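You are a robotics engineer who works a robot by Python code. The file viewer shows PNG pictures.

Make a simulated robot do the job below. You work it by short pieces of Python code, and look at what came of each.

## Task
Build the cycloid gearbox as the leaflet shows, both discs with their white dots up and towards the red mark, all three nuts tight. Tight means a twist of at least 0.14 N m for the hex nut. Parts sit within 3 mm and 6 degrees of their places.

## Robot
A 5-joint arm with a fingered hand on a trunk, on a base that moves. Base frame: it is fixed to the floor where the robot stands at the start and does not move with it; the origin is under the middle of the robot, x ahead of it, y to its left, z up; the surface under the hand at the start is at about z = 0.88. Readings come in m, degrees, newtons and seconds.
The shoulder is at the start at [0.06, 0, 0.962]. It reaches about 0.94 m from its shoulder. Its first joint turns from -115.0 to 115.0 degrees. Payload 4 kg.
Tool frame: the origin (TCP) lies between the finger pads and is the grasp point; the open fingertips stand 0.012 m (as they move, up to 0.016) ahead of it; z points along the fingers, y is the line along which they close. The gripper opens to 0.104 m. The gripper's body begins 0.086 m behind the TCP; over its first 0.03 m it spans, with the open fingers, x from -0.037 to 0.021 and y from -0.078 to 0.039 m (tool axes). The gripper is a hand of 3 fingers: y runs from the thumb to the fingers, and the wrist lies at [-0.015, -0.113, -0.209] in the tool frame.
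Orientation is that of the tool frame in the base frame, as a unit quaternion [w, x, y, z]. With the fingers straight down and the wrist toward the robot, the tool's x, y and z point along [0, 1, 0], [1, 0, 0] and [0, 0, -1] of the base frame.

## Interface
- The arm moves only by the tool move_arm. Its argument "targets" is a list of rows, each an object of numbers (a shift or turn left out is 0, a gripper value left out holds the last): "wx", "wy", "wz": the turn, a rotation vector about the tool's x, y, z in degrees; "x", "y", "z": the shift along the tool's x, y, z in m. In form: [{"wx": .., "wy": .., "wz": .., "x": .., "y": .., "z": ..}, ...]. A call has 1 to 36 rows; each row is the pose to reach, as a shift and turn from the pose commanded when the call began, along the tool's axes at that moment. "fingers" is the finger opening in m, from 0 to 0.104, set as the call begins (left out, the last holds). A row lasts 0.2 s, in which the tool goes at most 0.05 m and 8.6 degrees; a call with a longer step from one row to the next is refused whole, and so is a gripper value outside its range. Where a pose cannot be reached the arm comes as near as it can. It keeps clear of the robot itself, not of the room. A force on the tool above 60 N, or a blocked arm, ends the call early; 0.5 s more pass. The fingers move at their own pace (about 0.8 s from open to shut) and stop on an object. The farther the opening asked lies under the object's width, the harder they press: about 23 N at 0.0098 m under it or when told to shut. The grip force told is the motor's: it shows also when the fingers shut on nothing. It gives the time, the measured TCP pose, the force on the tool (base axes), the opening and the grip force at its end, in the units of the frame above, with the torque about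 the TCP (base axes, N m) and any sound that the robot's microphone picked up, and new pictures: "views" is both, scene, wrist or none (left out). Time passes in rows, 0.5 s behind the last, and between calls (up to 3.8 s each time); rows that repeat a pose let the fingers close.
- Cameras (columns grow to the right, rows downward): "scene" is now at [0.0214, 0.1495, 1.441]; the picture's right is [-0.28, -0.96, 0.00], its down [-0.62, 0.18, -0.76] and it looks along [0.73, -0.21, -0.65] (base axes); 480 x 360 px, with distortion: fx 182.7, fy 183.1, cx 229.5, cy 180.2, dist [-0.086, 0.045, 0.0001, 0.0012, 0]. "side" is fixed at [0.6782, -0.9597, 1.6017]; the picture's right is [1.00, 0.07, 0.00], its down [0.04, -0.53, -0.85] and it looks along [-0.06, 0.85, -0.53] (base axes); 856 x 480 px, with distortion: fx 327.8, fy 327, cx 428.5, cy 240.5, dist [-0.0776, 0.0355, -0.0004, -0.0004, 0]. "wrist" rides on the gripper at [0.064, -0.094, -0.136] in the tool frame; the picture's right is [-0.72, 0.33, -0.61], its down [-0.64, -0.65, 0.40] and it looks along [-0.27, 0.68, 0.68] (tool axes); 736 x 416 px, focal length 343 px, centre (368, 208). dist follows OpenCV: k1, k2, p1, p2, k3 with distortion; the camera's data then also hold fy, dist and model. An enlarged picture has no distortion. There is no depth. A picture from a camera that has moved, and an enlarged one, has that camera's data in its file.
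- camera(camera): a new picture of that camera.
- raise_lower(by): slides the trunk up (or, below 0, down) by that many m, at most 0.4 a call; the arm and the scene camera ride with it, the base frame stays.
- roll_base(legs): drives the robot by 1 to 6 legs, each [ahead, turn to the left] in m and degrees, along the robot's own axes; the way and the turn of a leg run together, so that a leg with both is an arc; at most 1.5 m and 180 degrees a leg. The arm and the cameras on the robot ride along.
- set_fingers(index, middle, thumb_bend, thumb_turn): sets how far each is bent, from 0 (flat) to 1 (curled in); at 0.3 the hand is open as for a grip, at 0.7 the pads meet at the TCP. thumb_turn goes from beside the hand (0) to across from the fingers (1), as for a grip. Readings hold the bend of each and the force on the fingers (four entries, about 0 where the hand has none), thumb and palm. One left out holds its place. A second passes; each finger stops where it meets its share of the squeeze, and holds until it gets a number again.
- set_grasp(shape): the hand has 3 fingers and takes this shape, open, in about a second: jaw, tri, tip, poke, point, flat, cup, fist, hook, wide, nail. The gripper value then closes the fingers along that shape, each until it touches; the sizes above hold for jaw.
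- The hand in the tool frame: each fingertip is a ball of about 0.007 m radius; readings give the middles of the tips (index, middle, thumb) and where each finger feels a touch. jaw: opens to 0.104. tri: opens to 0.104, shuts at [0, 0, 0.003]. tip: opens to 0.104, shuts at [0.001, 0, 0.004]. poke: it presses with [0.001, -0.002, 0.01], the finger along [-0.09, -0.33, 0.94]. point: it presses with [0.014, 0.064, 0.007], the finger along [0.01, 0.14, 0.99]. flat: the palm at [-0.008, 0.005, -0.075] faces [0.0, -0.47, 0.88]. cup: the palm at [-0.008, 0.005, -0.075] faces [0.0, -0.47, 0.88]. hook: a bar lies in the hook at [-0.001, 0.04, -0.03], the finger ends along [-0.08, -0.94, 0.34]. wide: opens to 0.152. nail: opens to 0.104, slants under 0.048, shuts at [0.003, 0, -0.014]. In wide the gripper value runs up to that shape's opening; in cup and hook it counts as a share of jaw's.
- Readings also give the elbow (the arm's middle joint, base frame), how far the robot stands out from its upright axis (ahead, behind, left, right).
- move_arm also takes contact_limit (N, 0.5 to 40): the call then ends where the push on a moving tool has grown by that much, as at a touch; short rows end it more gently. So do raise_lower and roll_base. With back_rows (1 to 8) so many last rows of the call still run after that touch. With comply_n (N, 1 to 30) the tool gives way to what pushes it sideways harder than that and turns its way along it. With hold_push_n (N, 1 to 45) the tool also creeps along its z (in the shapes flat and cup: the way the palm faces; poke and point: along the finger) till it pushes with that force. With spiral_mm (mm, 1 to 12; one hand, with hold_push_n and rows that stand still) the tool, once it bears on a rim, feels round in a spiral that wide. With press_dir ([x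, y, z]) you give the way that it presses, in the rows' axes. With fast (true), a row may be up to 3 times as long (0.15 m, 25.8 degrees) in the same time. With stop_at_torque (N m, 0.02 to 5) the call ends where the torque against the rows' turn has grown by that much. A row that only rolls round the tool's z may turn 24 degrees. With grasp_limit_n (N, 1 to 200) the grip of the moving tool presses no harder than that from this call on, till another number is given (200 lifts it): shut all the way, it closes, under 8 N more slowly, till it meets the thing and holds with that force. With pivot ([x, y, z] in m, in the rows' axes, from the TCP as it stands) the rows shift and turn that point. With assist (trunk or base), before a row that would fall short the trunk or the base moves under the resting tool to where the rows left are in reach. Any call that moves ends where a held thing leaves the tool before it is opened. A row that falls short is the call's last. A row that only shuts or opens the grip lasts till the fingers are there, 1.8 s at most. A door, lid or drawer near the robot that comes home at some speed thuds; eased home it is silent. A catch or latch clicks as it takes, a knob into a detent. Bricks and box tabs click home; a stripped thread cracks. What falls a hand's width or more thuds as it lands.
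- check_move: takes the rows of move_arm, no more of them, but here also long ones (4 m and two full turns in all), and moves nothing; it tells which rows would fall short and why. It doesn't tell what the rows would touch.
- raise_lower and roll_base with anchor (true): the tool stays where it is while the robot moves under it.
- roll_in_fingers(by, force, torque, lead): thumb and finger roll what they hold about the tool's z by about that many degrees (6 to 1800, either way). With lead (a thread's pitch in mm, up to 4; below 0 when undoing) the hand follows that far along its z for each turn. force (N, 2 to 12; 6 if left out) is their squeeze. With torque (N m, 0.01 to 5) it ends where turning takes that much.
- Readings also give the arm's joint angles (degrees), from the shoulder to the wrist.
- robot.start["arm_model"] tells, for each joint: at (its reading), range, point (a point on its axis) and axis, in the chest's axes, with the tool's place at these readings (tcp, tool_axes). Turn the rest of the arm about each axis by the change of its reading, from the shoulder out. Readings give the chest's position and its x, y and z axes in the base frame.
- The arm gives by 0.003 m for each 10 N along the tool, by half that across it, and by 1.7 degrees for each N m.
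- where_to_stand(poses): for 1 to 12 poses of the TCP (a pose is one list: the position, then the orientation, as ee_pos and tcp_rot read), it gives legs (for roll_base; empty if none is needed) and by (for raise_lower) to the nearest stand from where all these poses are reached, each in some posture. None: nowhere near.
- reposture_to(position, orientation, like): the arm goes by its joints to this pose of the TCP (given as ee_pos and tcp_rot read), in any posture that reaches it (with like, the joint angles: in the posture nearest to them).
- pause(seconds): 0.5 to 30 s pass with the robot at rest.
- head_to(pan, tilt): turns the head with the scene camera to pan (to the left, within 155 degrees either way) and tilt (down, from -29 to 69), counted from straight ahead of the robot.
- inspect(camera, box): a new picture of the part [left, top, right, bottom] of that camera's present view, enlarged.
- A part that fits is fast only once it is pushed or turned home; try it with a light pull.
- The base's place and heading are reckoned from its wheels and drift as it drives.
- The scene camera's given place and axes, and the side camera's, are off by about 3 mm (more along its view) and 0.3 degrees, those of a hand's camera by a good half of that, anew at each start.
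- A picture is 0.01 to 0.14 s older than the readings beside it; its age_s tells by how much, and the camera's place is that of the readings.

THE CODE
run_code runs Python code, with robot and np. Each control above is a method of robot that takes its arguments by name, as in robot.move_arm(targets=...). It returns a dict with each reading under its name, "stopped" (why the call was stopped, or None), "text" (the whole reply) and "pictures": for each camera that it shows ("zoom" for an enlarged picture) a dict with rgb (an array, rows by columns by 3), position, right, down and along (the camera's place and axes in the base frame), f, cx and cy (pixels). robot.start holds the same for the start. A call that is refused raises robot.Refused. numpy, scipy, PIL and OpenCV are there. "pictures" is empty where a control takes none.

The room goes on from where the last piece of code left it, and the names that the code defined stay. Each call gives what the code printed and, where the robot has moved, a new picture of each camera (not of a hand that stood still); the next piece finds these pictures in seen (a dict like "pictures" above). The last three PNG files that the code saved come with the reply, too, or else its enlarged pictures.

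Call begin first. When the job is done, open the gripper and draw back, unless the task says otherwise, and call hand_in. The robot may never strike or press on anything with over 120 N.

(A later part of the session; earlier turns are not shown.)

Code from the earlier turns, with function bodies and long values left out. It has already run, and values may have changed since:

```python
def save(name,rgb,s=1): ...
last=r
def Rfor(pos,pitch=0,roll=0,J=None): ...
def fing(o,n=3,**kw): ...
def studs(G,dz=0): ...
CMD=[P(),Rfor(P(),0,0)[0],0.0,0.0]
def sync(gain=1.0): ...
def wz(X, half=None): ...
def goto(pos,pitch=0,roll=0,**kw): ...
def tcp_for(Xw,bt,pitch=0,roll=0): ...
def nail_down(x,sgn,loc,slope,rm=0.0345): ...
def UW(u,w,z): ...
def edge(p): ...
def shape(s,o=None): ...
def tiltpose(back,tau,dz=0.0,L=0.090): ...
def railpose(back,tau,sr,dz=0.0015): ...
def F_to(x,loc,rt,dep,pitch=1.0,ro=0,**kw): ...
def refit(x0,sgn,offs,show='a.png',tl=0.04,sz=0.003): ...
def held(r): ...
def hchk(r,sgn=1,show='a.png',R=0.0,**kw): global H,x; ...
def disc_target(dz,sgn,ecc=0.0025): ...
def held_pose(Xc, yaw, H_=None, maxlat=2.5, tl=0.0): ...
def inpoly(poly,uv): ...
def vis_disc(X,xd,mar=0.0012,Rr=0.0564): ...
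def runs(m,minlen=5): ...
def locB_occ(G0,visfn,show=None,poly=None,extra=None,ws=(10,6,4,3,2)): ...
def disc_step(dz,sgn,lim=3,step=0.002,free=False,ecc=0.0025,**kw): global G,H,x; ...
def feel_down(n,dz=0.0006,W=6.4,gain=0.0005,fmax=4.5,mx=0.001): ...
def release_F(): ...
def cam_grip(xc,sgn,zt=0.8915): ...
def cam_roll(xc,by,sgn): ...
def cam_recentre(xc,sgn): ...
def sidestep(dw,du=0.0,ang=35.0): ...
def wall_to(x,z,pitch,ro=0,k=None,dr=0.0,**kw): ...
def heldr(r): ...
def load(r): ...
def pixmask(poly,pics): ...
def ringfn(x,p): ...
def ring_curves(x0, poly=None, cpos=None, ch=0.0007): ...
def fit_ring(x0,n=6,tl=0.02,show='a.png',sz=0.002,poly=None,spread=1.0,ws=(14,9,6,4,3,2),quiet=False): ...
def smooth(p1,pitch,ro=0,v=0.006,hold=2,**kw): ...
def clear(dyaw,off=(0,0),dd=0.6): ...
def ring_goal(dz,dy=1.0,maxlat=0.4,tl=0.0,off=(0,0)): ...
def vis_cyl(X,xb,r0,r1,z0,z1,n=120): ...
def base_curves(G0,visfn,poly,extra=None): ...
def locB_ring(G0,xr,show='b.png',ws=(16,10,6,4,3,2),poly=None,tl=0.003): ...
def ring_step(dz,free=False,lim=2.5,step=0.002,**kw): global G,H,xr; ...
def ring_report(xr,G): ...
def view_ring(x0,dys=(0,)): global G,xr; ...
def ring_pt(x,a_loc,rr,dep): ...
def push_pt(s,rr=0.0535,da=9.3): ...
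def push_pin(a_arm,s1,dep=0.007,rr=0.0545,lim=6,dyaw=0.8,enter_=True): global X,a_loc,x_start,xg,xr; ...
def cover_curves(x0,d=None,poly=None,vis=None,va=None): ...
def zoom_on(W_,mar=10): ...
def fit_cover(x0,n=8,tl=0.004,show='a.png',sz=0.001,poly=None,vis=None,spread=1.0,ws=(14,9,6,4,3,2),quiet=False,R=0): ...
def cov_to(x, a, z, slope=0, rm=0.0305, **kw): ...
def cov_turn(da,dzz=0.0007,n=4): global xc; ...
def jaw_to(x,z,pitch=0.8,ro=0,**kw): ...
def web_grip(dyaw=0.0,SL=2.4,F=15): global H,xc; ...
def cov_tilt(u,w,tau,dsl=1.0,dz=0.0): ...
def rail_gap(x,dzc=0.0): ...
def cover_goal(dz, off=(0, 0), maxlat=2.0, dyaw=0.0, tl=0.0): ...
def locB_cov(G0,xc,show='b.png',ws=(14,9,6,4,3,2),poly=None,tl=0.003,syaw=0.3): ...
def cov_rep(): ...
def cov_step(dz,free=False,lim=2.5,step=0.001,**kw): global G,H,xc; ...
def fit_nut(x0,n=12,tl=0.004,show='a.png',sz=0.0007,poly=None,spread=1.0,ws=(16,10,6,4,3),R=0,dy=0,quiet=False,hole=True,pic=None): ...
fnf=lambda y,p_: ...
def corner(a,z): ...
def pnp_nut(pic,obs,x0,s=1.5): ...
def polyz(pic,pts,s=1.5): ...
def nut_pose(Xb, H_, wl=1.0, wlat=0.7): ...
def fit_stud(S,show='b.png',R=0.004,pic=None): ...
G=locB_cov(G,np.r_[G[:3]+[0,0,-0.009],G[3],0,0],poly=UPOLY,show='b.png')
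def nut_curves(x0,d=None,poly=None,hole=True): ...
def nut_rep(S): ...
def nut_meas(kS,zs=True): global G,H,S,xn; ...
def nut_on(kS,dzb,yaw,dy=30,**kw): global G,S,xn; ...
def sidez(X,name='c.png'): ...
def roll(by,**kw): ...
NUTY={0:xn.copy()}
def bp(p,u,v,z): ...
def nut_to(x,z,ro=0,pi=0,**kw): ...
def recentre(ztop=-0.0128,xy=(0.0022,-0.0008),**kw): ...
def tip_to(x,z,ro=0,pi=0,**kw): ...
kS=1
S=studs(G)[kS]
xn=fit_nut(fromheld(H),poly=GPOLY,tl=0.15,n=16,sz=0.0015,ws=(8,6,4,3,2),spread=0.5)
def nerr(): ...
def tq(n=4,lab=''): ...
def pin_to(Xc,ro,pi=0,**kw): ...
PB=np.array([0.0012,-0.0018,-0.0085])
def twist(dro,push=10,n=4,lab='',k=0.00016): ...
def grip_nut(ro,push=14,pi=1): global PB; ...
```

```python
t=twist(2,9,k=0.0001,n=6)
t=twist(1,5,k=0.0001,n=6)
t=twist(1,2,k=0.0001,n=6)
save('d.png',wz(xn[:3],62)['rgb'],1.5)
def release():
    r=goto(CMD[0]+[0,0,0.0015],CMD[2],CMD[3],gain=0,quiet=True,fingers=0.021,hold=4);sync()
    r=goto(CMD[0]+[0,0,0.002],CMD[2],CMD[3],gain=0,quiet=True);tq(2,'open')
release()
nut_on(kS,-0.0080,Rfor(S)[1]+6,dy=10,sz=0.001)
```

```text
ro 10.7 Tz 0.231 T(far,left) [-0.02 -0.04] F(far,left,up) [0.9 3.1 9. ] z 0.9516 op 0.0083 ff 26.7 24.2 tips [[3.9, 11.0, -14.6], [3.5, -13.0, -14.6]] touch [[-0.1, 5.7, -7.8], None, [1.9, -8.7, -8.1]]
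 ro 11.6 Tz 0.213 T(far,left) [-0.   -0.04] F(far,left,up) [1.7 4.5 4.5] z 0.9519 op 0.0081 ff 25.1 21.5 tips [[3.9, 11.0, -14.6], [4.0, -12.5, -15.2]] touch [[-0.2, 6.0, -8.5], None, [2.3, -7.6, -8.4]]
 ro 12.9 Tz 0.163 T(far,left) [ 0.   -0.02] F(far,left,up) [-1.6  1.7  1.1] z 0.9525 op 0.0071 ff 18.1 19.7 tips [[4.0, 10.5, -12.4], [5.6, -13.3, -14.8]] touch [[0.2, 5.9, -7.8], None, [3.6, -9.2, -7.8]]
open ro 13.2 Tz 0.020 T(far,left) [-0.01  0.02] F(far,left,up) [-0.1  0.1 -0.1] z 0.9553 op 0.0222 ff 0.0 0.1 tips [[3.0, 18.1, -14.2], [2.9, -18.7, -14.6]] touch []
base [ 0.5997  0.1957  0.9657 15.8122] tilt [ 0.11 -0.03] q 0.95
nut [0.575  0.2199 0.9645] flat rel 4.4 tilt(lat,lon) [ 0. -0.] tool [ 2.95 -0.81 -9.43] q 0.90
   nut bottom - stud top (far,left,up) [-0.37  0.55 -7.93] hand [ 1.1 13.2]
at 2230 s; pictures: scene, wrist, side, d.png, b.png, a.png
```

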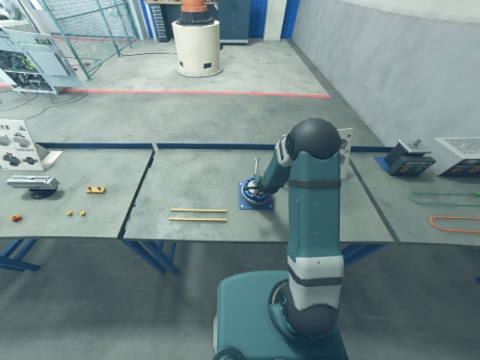

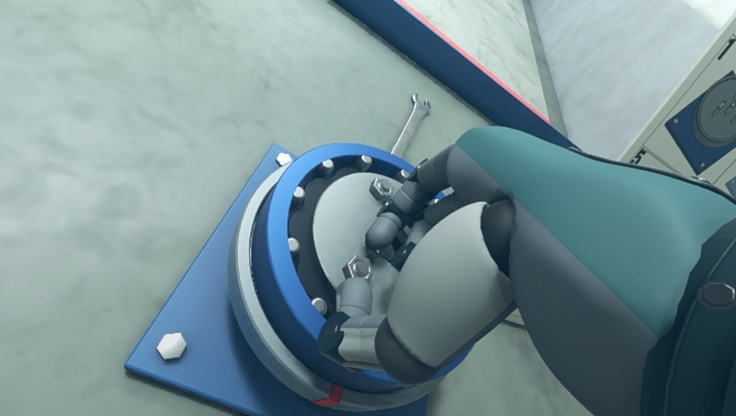

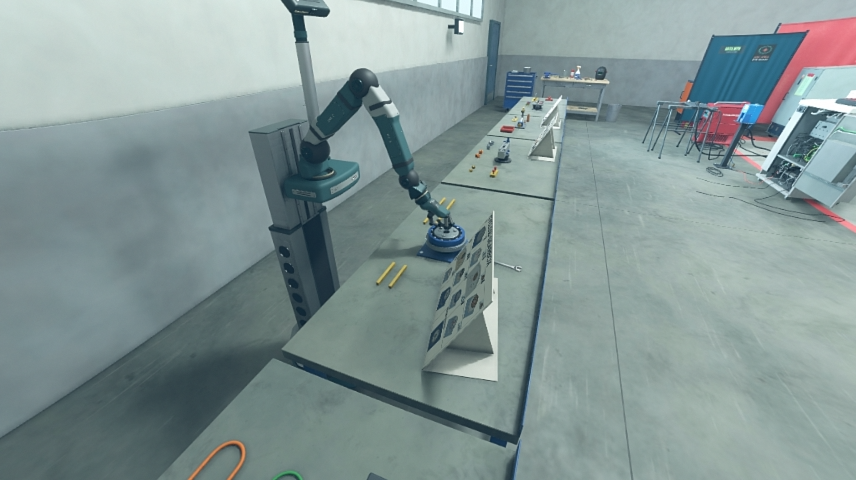

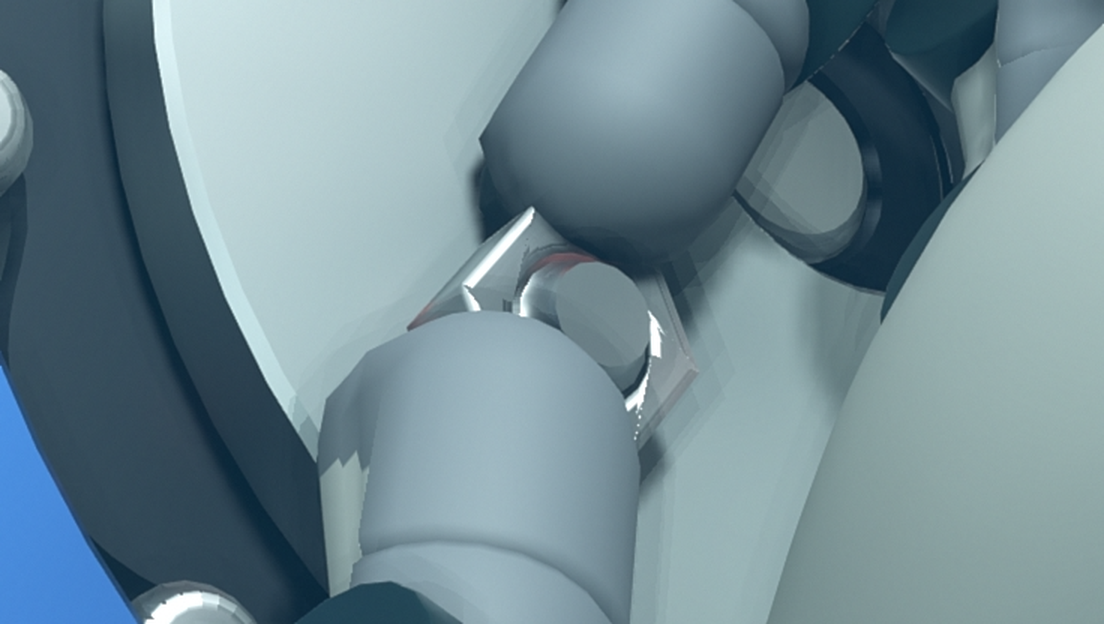

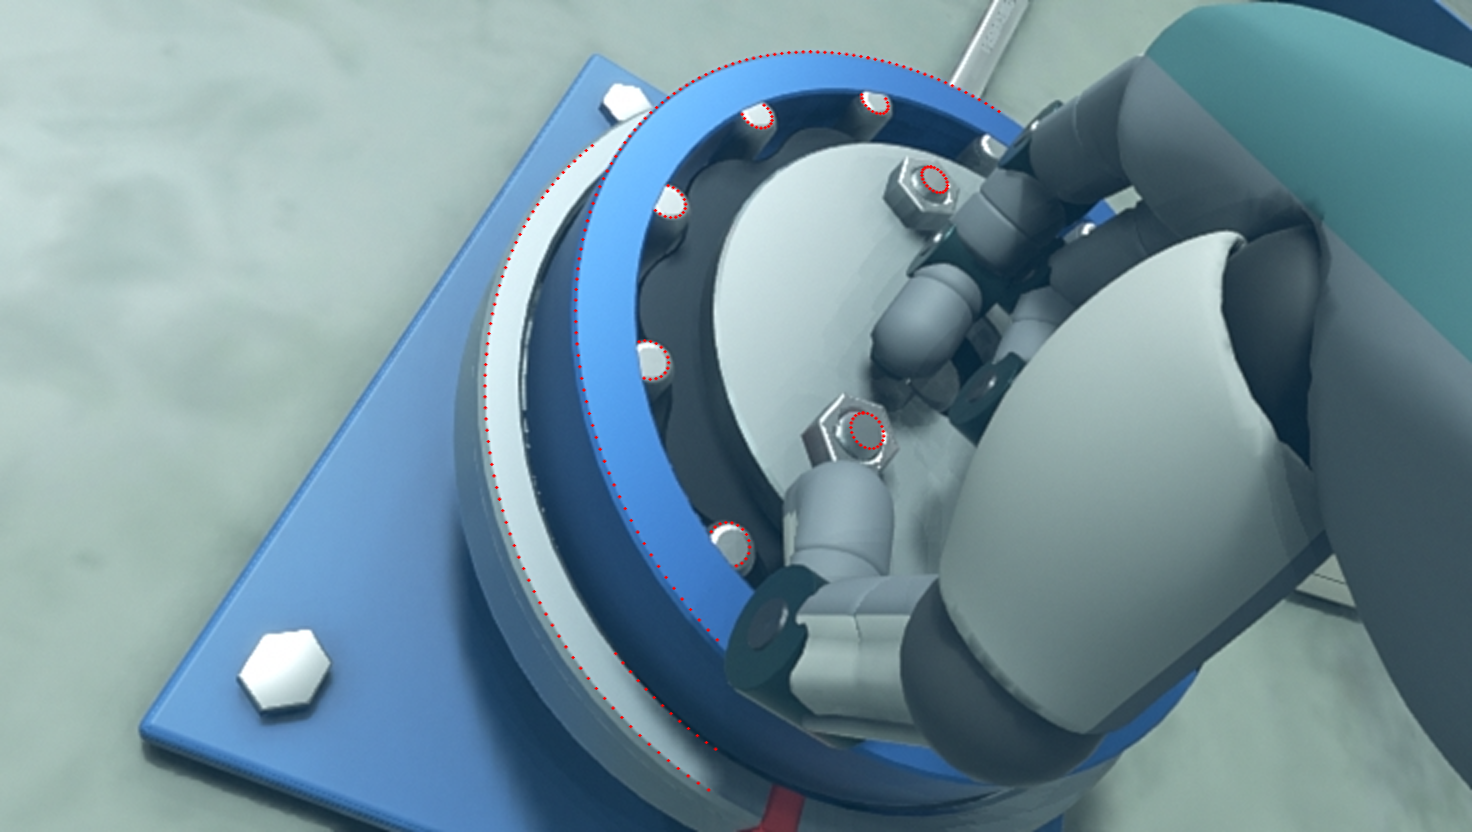

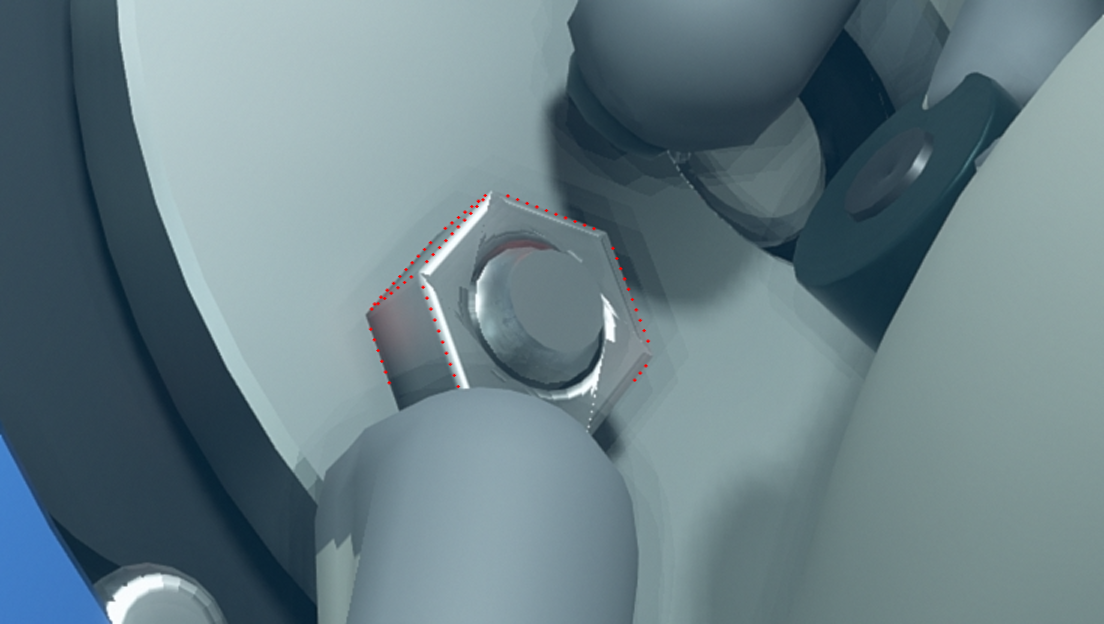

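```python
NUTY[1]=xn.copy()
def goto_nut(k,ro=0):
    global kS,S,xn,PB
    r=goto(CMD[0]+[0,0,0.02],CMD[2],CMD[3],step=0.005,gain=0,quiet=True)
    kS=k;S=studs(G)[k];xn=NUTY[k].copy();xn[:3]=S+[0,0,-0.0012];PB=np.array([0.0024,-0.0012,-0.0125])
    r=pin_to(xn[:3]+[0,0,0.022],ro,1,hold=2,gain=0.3)
    nut_on(kS,-0.0080,xn[3],dy=0,sz=0.001)
    r=pin_to(xn[:3]+[0,0,0.009],ro,1,step=0.003,hold=2,contact_limit=3)
    nut_on(kS,-0.0080,xn[3],dy=0,sz=0.001)
def flatrel(): return (xn[3]-Rfor(xn[:3])[1]+15)%60-15
def round_(nmax=9,push=14,tmax=0.235,off=8):
    ph=flatrel();ro=float(np.clip(-(ph-off)/0.84,-24,15));print('flat',ph,'roll',ro)
    grip_nut(ro,push);ts=[]
    for k in range(nmax):
        t=twist(3,push,k=0.0001,n=3);ts.append(t)
        if t>tmax or last['opening']<0.004 or (len(ts)>3 and t<max(ts)-0.06) or last['fingertips'][0][0]>0.0065: break
    return ts
goto_nut(0,-10)
ts=round_(nmax=8)
sidez(S)
save('a.png',wz(xn[:3],62)['rgb'],1.5)
```

```text
base [ 0.5998  0.1961  0.9649 15.9051] tilt [ 0.31 -0.02] q 0.86
nut [0.6325 0.2053 0.9633] flat rel 26.7 tilt(lat,lon) [ 0.  -0.1] tool [ 4.58 -0.86 11.13] q 0.76
   nut bottom - stud top (far,left,up) [ 0.07 -0.14 -8.44] hand [  1.  -10.1]
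base [ 0.5994  0.1973  0.9656 15.9869] tilt [ 0.2  -0.04] q 0.82
nut [0.6313 0.2071 0.9648] flat rel 26.1 tilt(lat,lon) [ 0.  -0.1] tool [ 4.94 -2.59 -5.25] q 0.84
   nut bottom - stud top (far,left,up) [-0.86  0.2  -7.62] hand [  1. -10.]
flat 26.057317535977695 roll -21.496806590449637
base [ 0.5989  0.1965  0.9665 15.8946] tilt [0.18 0.03] q 0.83
nut [0.6314 0.2059 0.9648] flat rel 26.8 tilt(lat,lon) [0.2 0.1] tool [  1.66  -1.17 -10.33] q 0.99
   nut bottom - stud top (far,left,up) [-0.1  -0.03 -8.48] hand [  1.  -21.5]
down ro -21.5 Tz -0.003 T(far,left) [-0.    0.11] F(far,left,up) [-2.3 -0.9  5.6] z 0.9523 op 0.0221 ff 0.1 0.1 tips [[3.0, 18.1, -14.2], [2.1, -18.4, -15.7]] touch []
8N ro -21.4 Tz 0.011 T(far,left) [ 0.01 -0.02] F(far,left,up) [-0.4  1.1  2.9] z 0.9535 op 0.0078 ff 5.9 6.5 tips [[4.0, 9.5, -14.9], [2.5, -11.1, -15.4]] touch [[1.4, 5.4, -9.1], None, [2.2, -7.3, -9.0]]
23N ro -21.6 Tz 0.063 T(far,left) [ 0.06 -0.18] F(far,left,up) [-0.8  5.4 15.2] z 0.9527 op 0.0051 ff 22.8 24.2 tips [[4.2, 6.8, -14.9], [1.0, -10.4, -17.6]] touch [[0.9, 5.5, -9.7], None, [1.0, -7.8, -9.8]]
 ro -18.6 Tz 0.067 T(far,left) [-0.04  0.03] F(far,left,up) [-1.6 -0.3 15.8] z 0.9524 op 0.0051 ff 21.4 27.9 tips [[4.2, 6.8, -14.9], [1.0, -10.4, -17.6]] touch [[1.1, 5.2, -9.8], None, [1.5, -8.8, -10.2]]
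 ro -15.4 Tz 0.114 T(far,left) [-0.05  0.05] F(far,left,up) [-1.5 -0.4 15.3] z 0.9525 op 0.0053 ff 21.6 30.3 tips [[4.2, 6.8, -14.9], [0.5, -9.9, -15.9]] touch [[0.2, 5.0, -10.6], None, [2.2, -9.2, -10.5]]
 ro -12.9 Tz 0.107 T(far,left) [-0.03  0.04] F(far,left,up) [-1.4  0.4 13.4] z 0.9524 op 0.0053 ff 21.9 30.3 tips [[4.2, 6.8, -14.9], [0.5, -9.9, -15.9]] touch [[0.3, 5.2, -9.9], None, [2.1, -8.1, -10.1]]
 ro -9.5 Tz 0.083 T(far,left) [-0.01  0.04] F(far,left,up) [-1.5  1.5 15.4] z 0.9523 op 0.0051 ff 22.3 39.9 tips [[4.2, 6.8, -14.9], [-0.2, -10.3, -17.2]] touch [[0.4, 5.0, -9.0], None, [0.3, -6.6, -11.2]]
 ro -6.5 Tz 0.115 T(far,left) [-0.04  0.02] F(far,left,up) [ 1.1  4.2 14.8] z 0.9523 op 0.0046 ff 25.3 34.8 tips [[4.2, 6.8, -14.9], [-0.2, -10.3, -17.2]] touch [[-0.2, 4.9, -8.9], None, [-0.3, -6.9, -9.6]]
 ro -4.0 Tz 0.080 T(far,left) [-0.08  0.07] F(far,left,up) [-1.3  1.7 15.3] z 0.9521 op 0.0049 ff 31.9 47.0 tips [[4.2, 6.8, -14.9], [-0.2, -10.3, -17.2]] touch [[3.3, 4.3, -9.1], None, [-0.7, -6.0, -10.9]]
 ro -0.5 Tz 0.125 T(far,left) [-0.03  0.04] F(far,left,up) [ 1.1 -0.1 12.9] z 0.9523 op 0.0048 ff 32.0 41.3 tips [[4.2, 6.8, -14.9], [-0.2, -10.3, -17.2]] touch [[0.9, 3.9, -8.3], None, [0.7, -7.2, -10.4]]
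 ro 2.2 Tz 0.137 T(far,left) [-0.04  0.07] F(far,left,up) [-1.2 -3.8 13.6] z 0.9523 op 0.0048 ff 28.4 45.3 tips [[4.2, 6.8, -14.9], [-0.2, -10.3, -17.2]] touch [[1.1, 3.6, -9.7], None, [1.2, -7.1, -10.6]]
at 2266 s; pictures: scene, wrist, side, b.png, c.png, a.png
```

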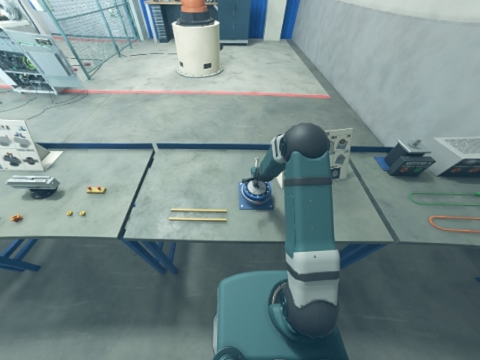

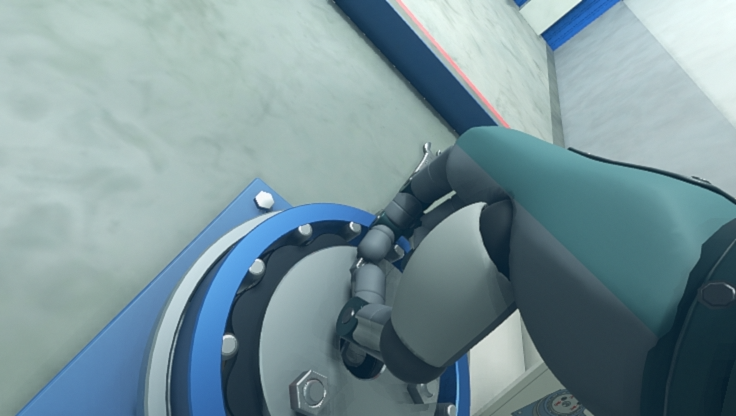

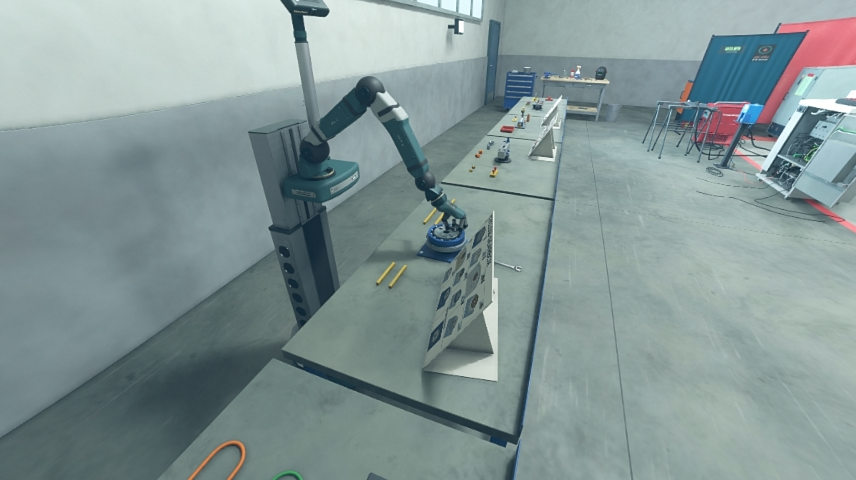

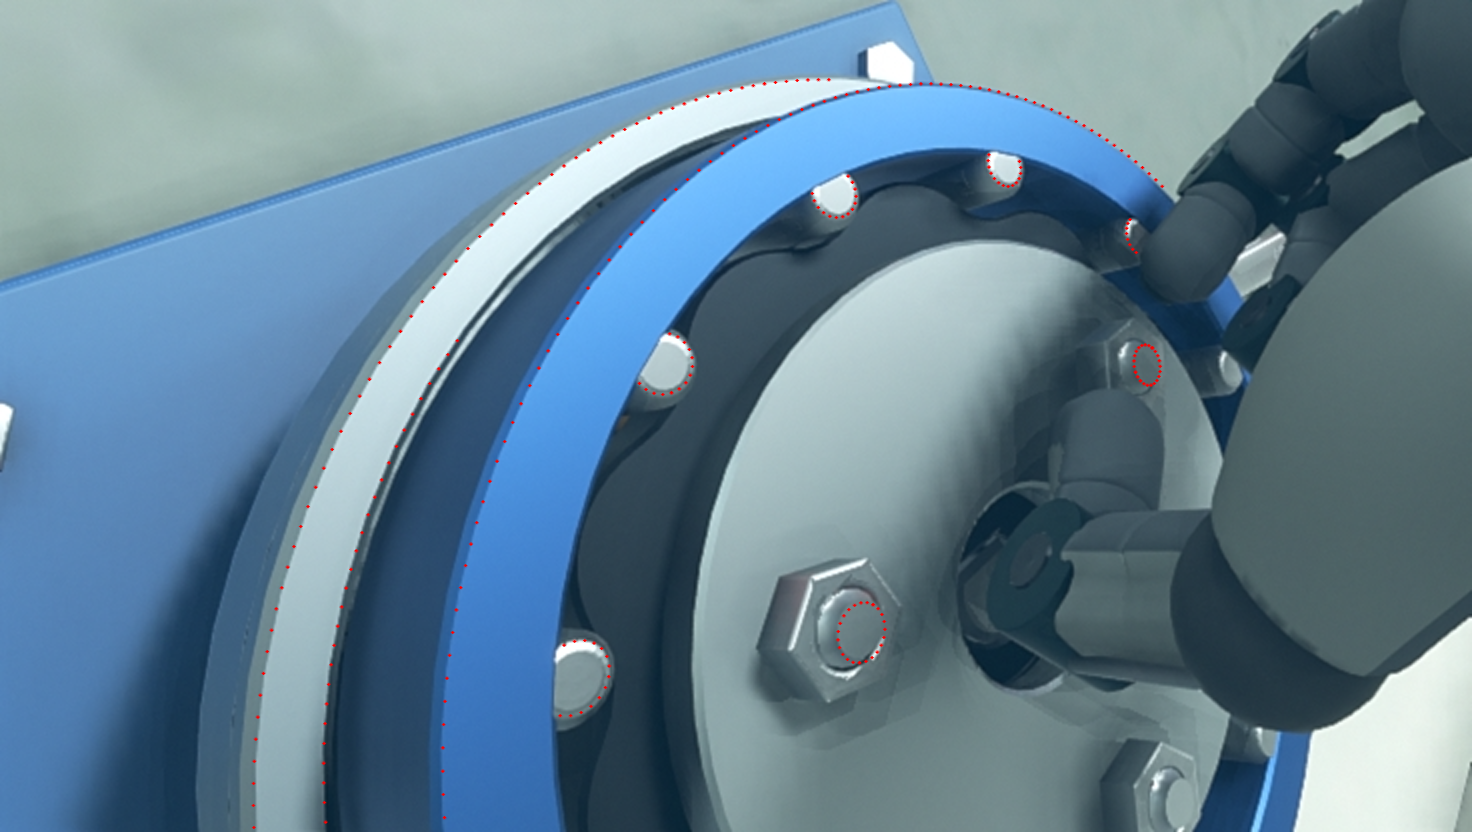

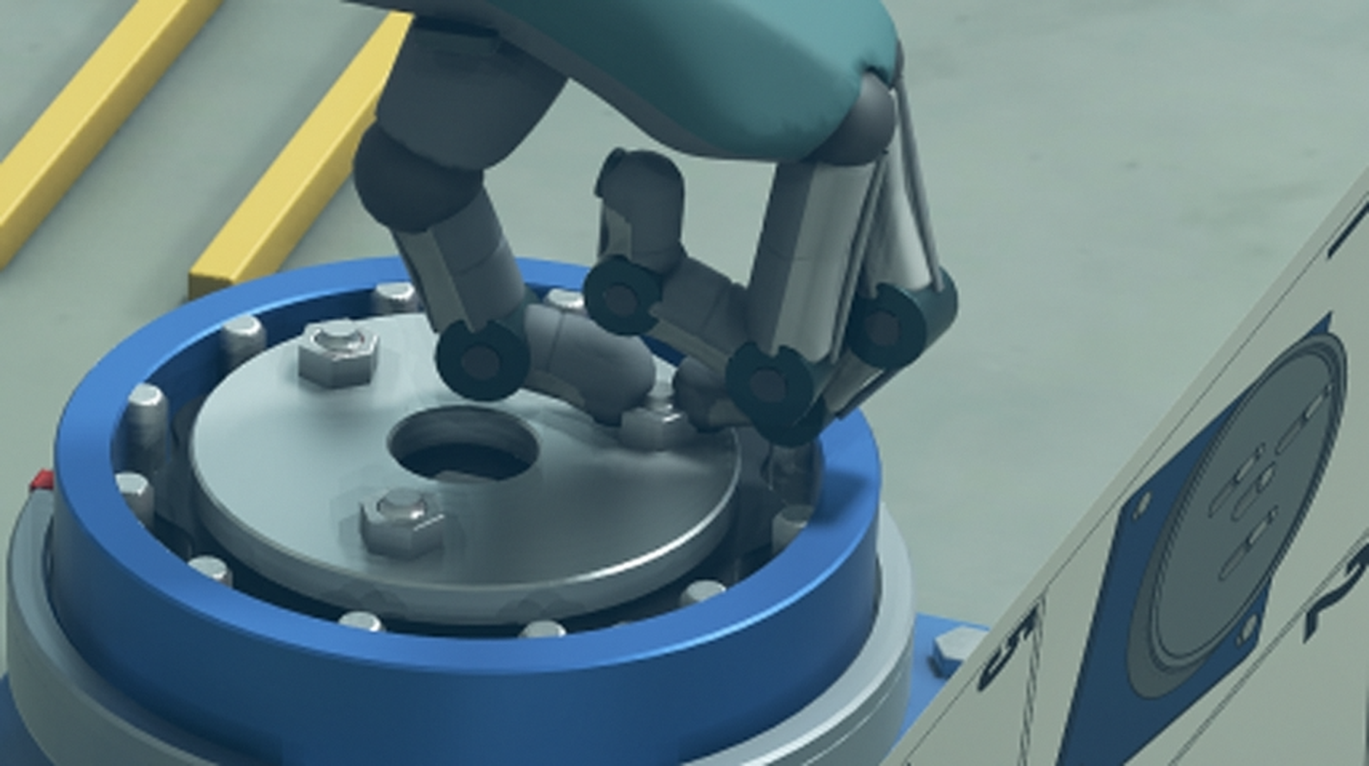

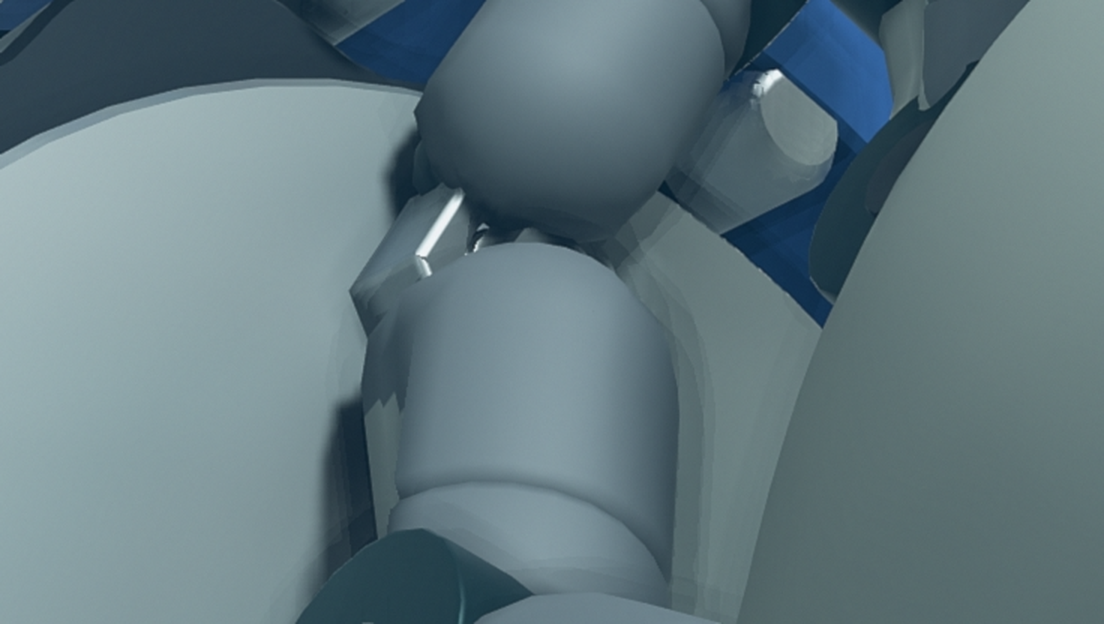

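```python
release()
nut_on(kS,-0.0080,Rfor(S)[1]+12,dy=20,sz=0.001)
ph=flatrel();ro=float(np.clip(-(ph-10)/0.84,-12,8));print(ph,ro)
grip_nut(ro,14)
sidez(S)
save('a.png',wz(xn[:3],62)['rgb'],1.5)
```

```text
open ro 2.1 Tz -0.028 T(far,left) [-0.02  0.04] F(far,left,up) [-1.5 -0.3  5.8] z 0.9507 op 0.0209 ff 0.0 0.0 tips [[3.1, 17.6, -14.5], [1.8, -17.6, -15.9]] touch []
base [ 0.5987  0.1965  0.9677 16.2566] tilt [ 0.22 -0.05] q 0.88
nut [0.631  0.2064 0.9666] flat rel 20.6 tilt(lat,lon) [-0. -0.] tool [  1.5   -0.06 -14.4 ] q 0.84
   nut bottom - stud top (far,left,up) [-0.49  0.4  -7.82] hand [0.9 2.1]
20.604118922685515 -12.0
base [ 0.6005  0.1965  0.9661 16.2624] tilt [ 0.19 -0.06] q 0.86
nut [0.6327 0.2063 0.9651] flat rel 20.5 tilt(lat,lon) [-0.  -0.1] tool [  1.86  -0.28 -13.38] q 0.96
   nut bottom - stud top (far,left,up) [-0.59  0.31 -7.79] hand [ 0.4 -1.7]
down ro -12.0 Tz 0.016 T(far,left) [-0.02  0.23] F(far,left,up) [-3.5 -0.5  6.7] z 0.9515 op 0.0214 ff 0.0 1.3 tips [[3.1, 17.6, -14.5], [1.9, -18.1, -15.1]] touch [None, None, [7.1, -16.3, -7.8]]
8N ro -11.5 Tz -0.002 T(far,left) [-0.05  0.2 ] F(far,left,up) [0.3 3.1 5. ] z 0.9510 op 0.0062 ff 0.0 1.3 tips [[4.9, 8.4, -14.6], [3.9, -11.3, -15.8]] touch [None, None, [0.4, -6.0, -8.1]]
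23N ro -11.8 Tz -0.041 T(far,left) [ 0.1  -0.35] F(far,left,up) [ 0.4  5.7 15.3] z 0.9504 op 0.0064 ff 2.8 9.0 tips [[4.5, 8.0, -14.9], [4.5, -12.6, -16.2]] touch [[3.0, 4.9, -10.2], None, [3.9, -9.9, -14.8]]
at 2278 s; pictures: scene, wrist, side, b.png, c.png, a.png
```

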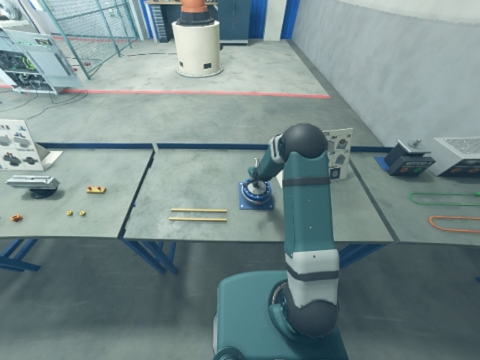

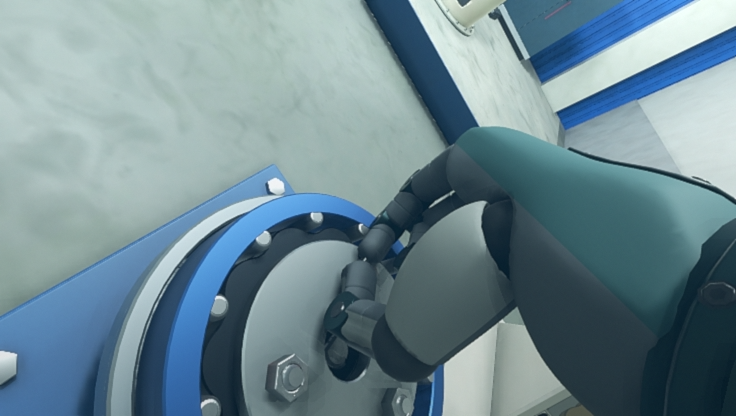

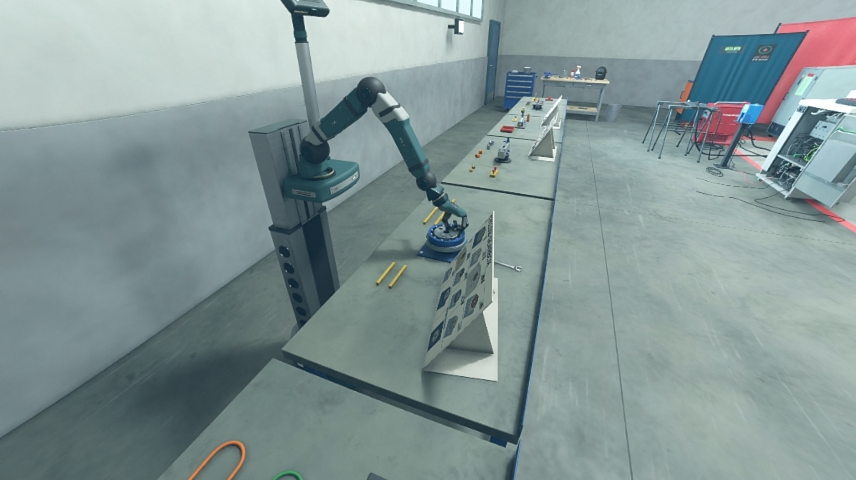

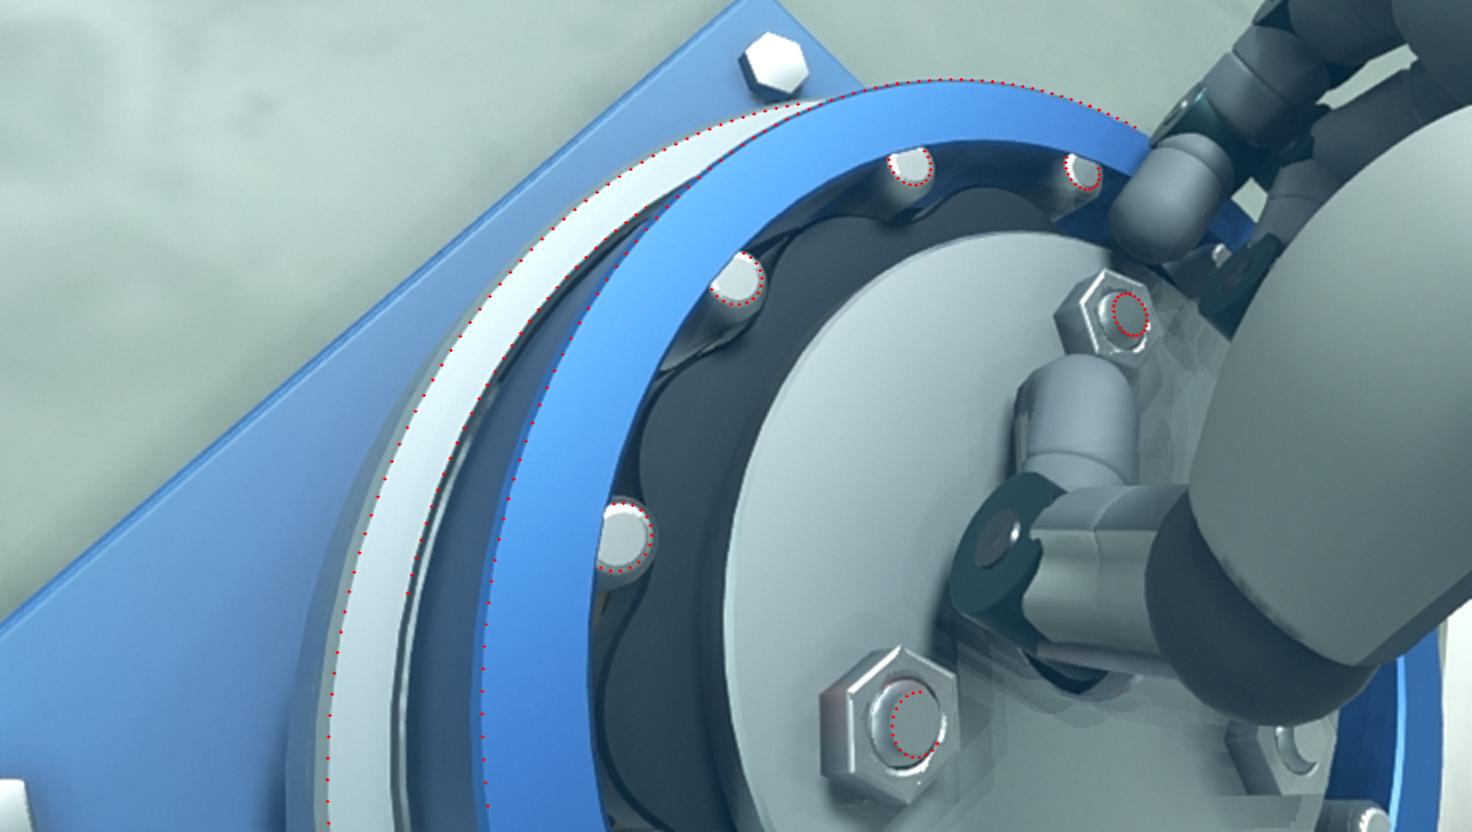

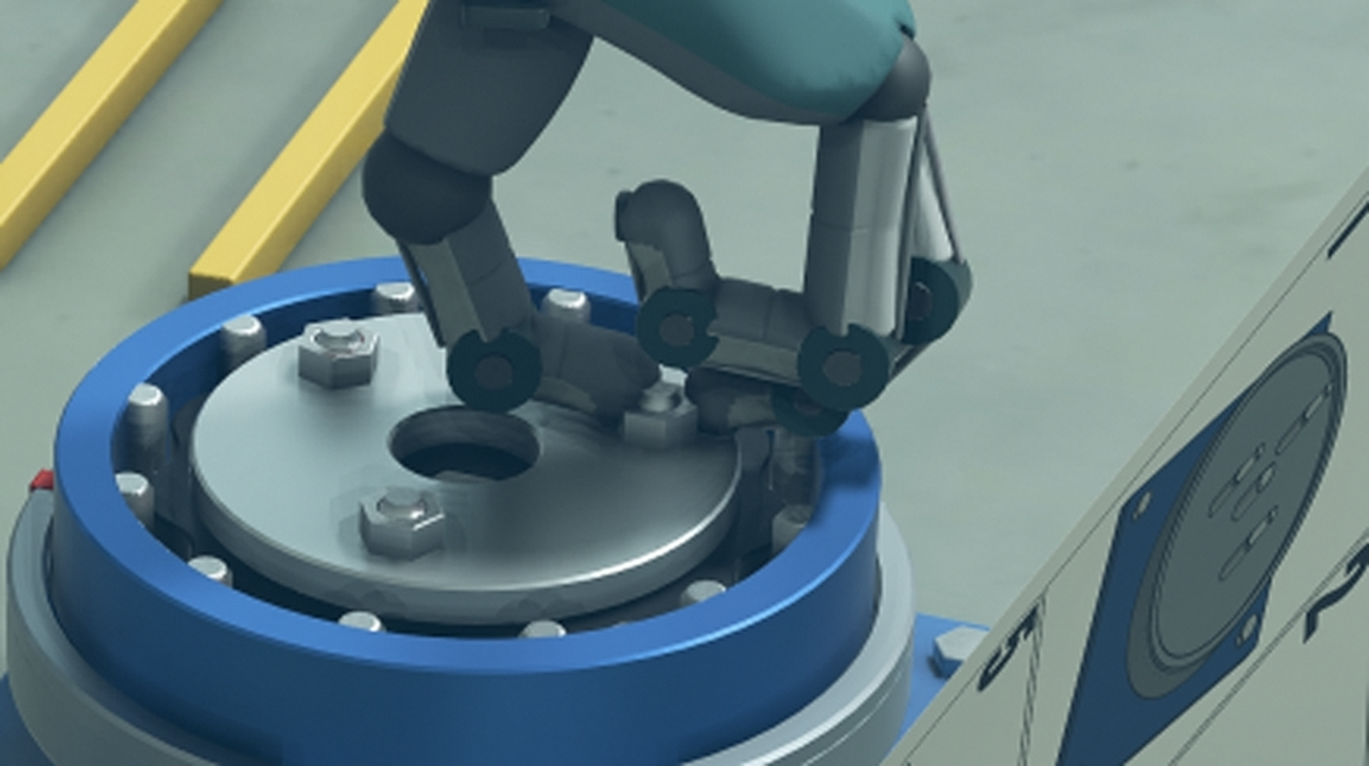

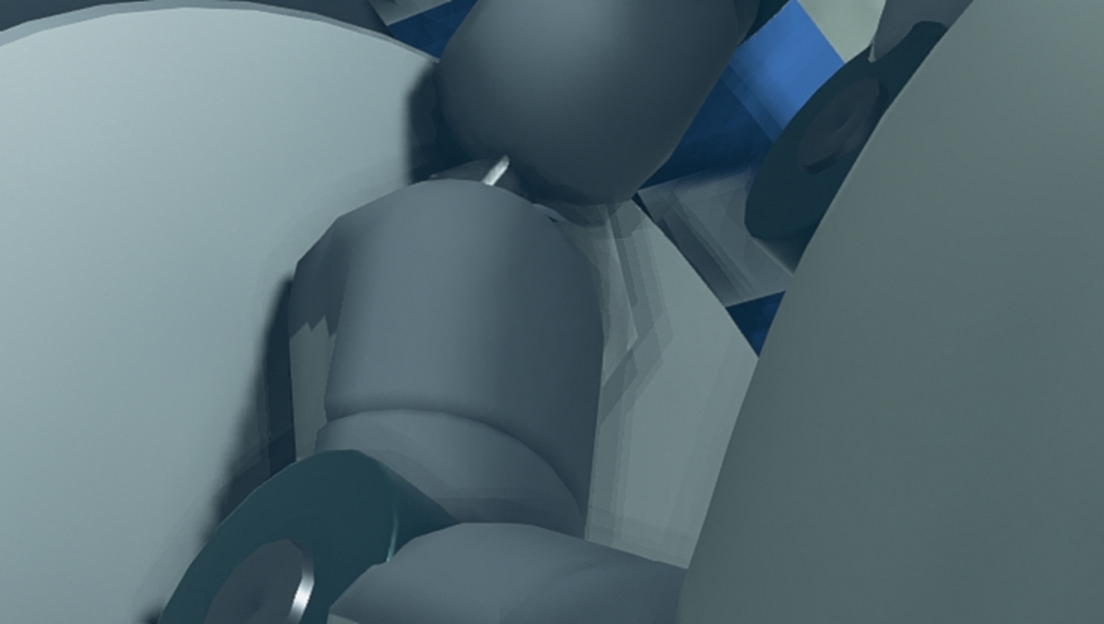

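```python
def release():
    F=last.get('mean force',last['wrist_force'])[2]
    r=goto(CMD[0]+[0,0,0.0003*max(F,0)*0.6],CMD[2],CMD[3],gain=0,quiet=True,fingers=0.021,hold=4)
    r=goto(CMD[0]+[0,0,0.006],CMD[2],CMD[3],gain=0,quiet=True,hold=2);sync();tq(1,'open')
def grip_nut(ro,push=14,pi=1,op=0.018):
    global PB
    PB=np.array([0.0024,-0.0012,-0.0125])
    r=pin_to(np.r_[xn[:2],xn[2]+0.004],ro,pi,step=0.002,astep=3,hold=2,contact_limit=3,fingers=0.021)
    nut_on(kS,-0.0080,xn[3],dy=0,sz=0.001)
    r=pin_to(np.r_[xn[:2],xn[2]+0.002],ro,pi,step=0.002,hold=3,contact_limit=3,fingers=op)
    r=pin_to(np.r_[xn[:2],xn[2]-0.003],ro,pi,step=0.0005,contact_limit=1.5);tq(2,'down')
    pd=[float(v) for v in CMD[1].T@[0,0,-1]]
    r=fing(0.0,5,grasp_limit_n=8,hold_push_n=4,press_dir=pd);sync();tq(2,'8N')
    r=fing(0.0,6,grasp_limit_n=200,hold_push_n=push,press_dir=pd);sync()
    PB=np.array([0.0020,-0.0018,-0.0105]);tq(3,'23N')
release()
nut_on(kS,-0.0080,xn[3],dy=10,sz=0.001)
grip_nut(-10,12,3)
sidez(S)
save('a.png',wz(xn[:3],62)['rgb'],1.5)
```

```text
!! short: [] [-0.0034 -0.0029 -0.0071]
open ro -12.4 Tz 0.002 T(far,left) [-0.02 -0.  ] F(far,left,up) [ 0.6 -0.1 -0.1] z 0.9532 op 0.0211 ff 0.0 0.0 tips [[2.4, 17.8, -14.2], [1.9, -19.5, -14.7]] touch []
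base [ 0.5993  0.1963  0.9665 16.0228] tilt [ 0.2  -0.08] q 0.86
nut [0.632  0.2058 0.965 ] flat rel 28.8 tilt(lat,lon) [0.1 0.1] tool [  2.02  -1.36 -12.38] q 0.92
   nut bottom - stud top (far,left,up) [-0.06  0.15 -8.31] hand [  1.  -12.4]
base [ 0.5998  0.1961  0.9661 16.2389] tilt [ 0.23 -0.05] q 0.88
nut [0.6319 0.2061 0.9652] flat rel 28.6 tilt(lat,lon) [-0.  -0.1] tool [ 3.11 -1.48 -8.73] q 0.87
   nut bottom - stud top (far,left,up) [-0.67  0.49 -7.79] hand [  3. -10.]
down ro -10.0 Tz -0.013 T(far,left) [-0.01  0.11] F(far,left,up) [-2.  -0.6  5.1] z 0.9523 op 0.0189 ff 0.0 0.0 tips [[3.1, 17.5, -13.5], [2.2, -17.1, -16.4]] touch []
8N ro -10.1 Tz -0.003 T(far,left) [-0.02 -0.02] F(far,left,up) [1.  1.3 4.8] z 0.9542 op 0.0034 ff 9.4 10.9 tips [[4.6, 8.4, -13.2], [3.3, -12.0, -16.1]] touch [[0.6, 3.9, -7.1], None, [2.2, -9.4, -11.0]]
23N ro -10.0 Tz 0.014 T(far,left) [0.02 0.02] F(far,left,up) [-0.6  0.9 11.8] z 0.9541 op 0.0034 ff 21.7 27.3 tips [[3.2, 6.3, -14.5], [3.3, -12.0, -16.1]] touch [[0.8, 4.1, -6.9], None, [1.6, -7.7, -10.1]]
at 2291 s; pictures: scene, wrist, side, b.png, c.png, a.png
```

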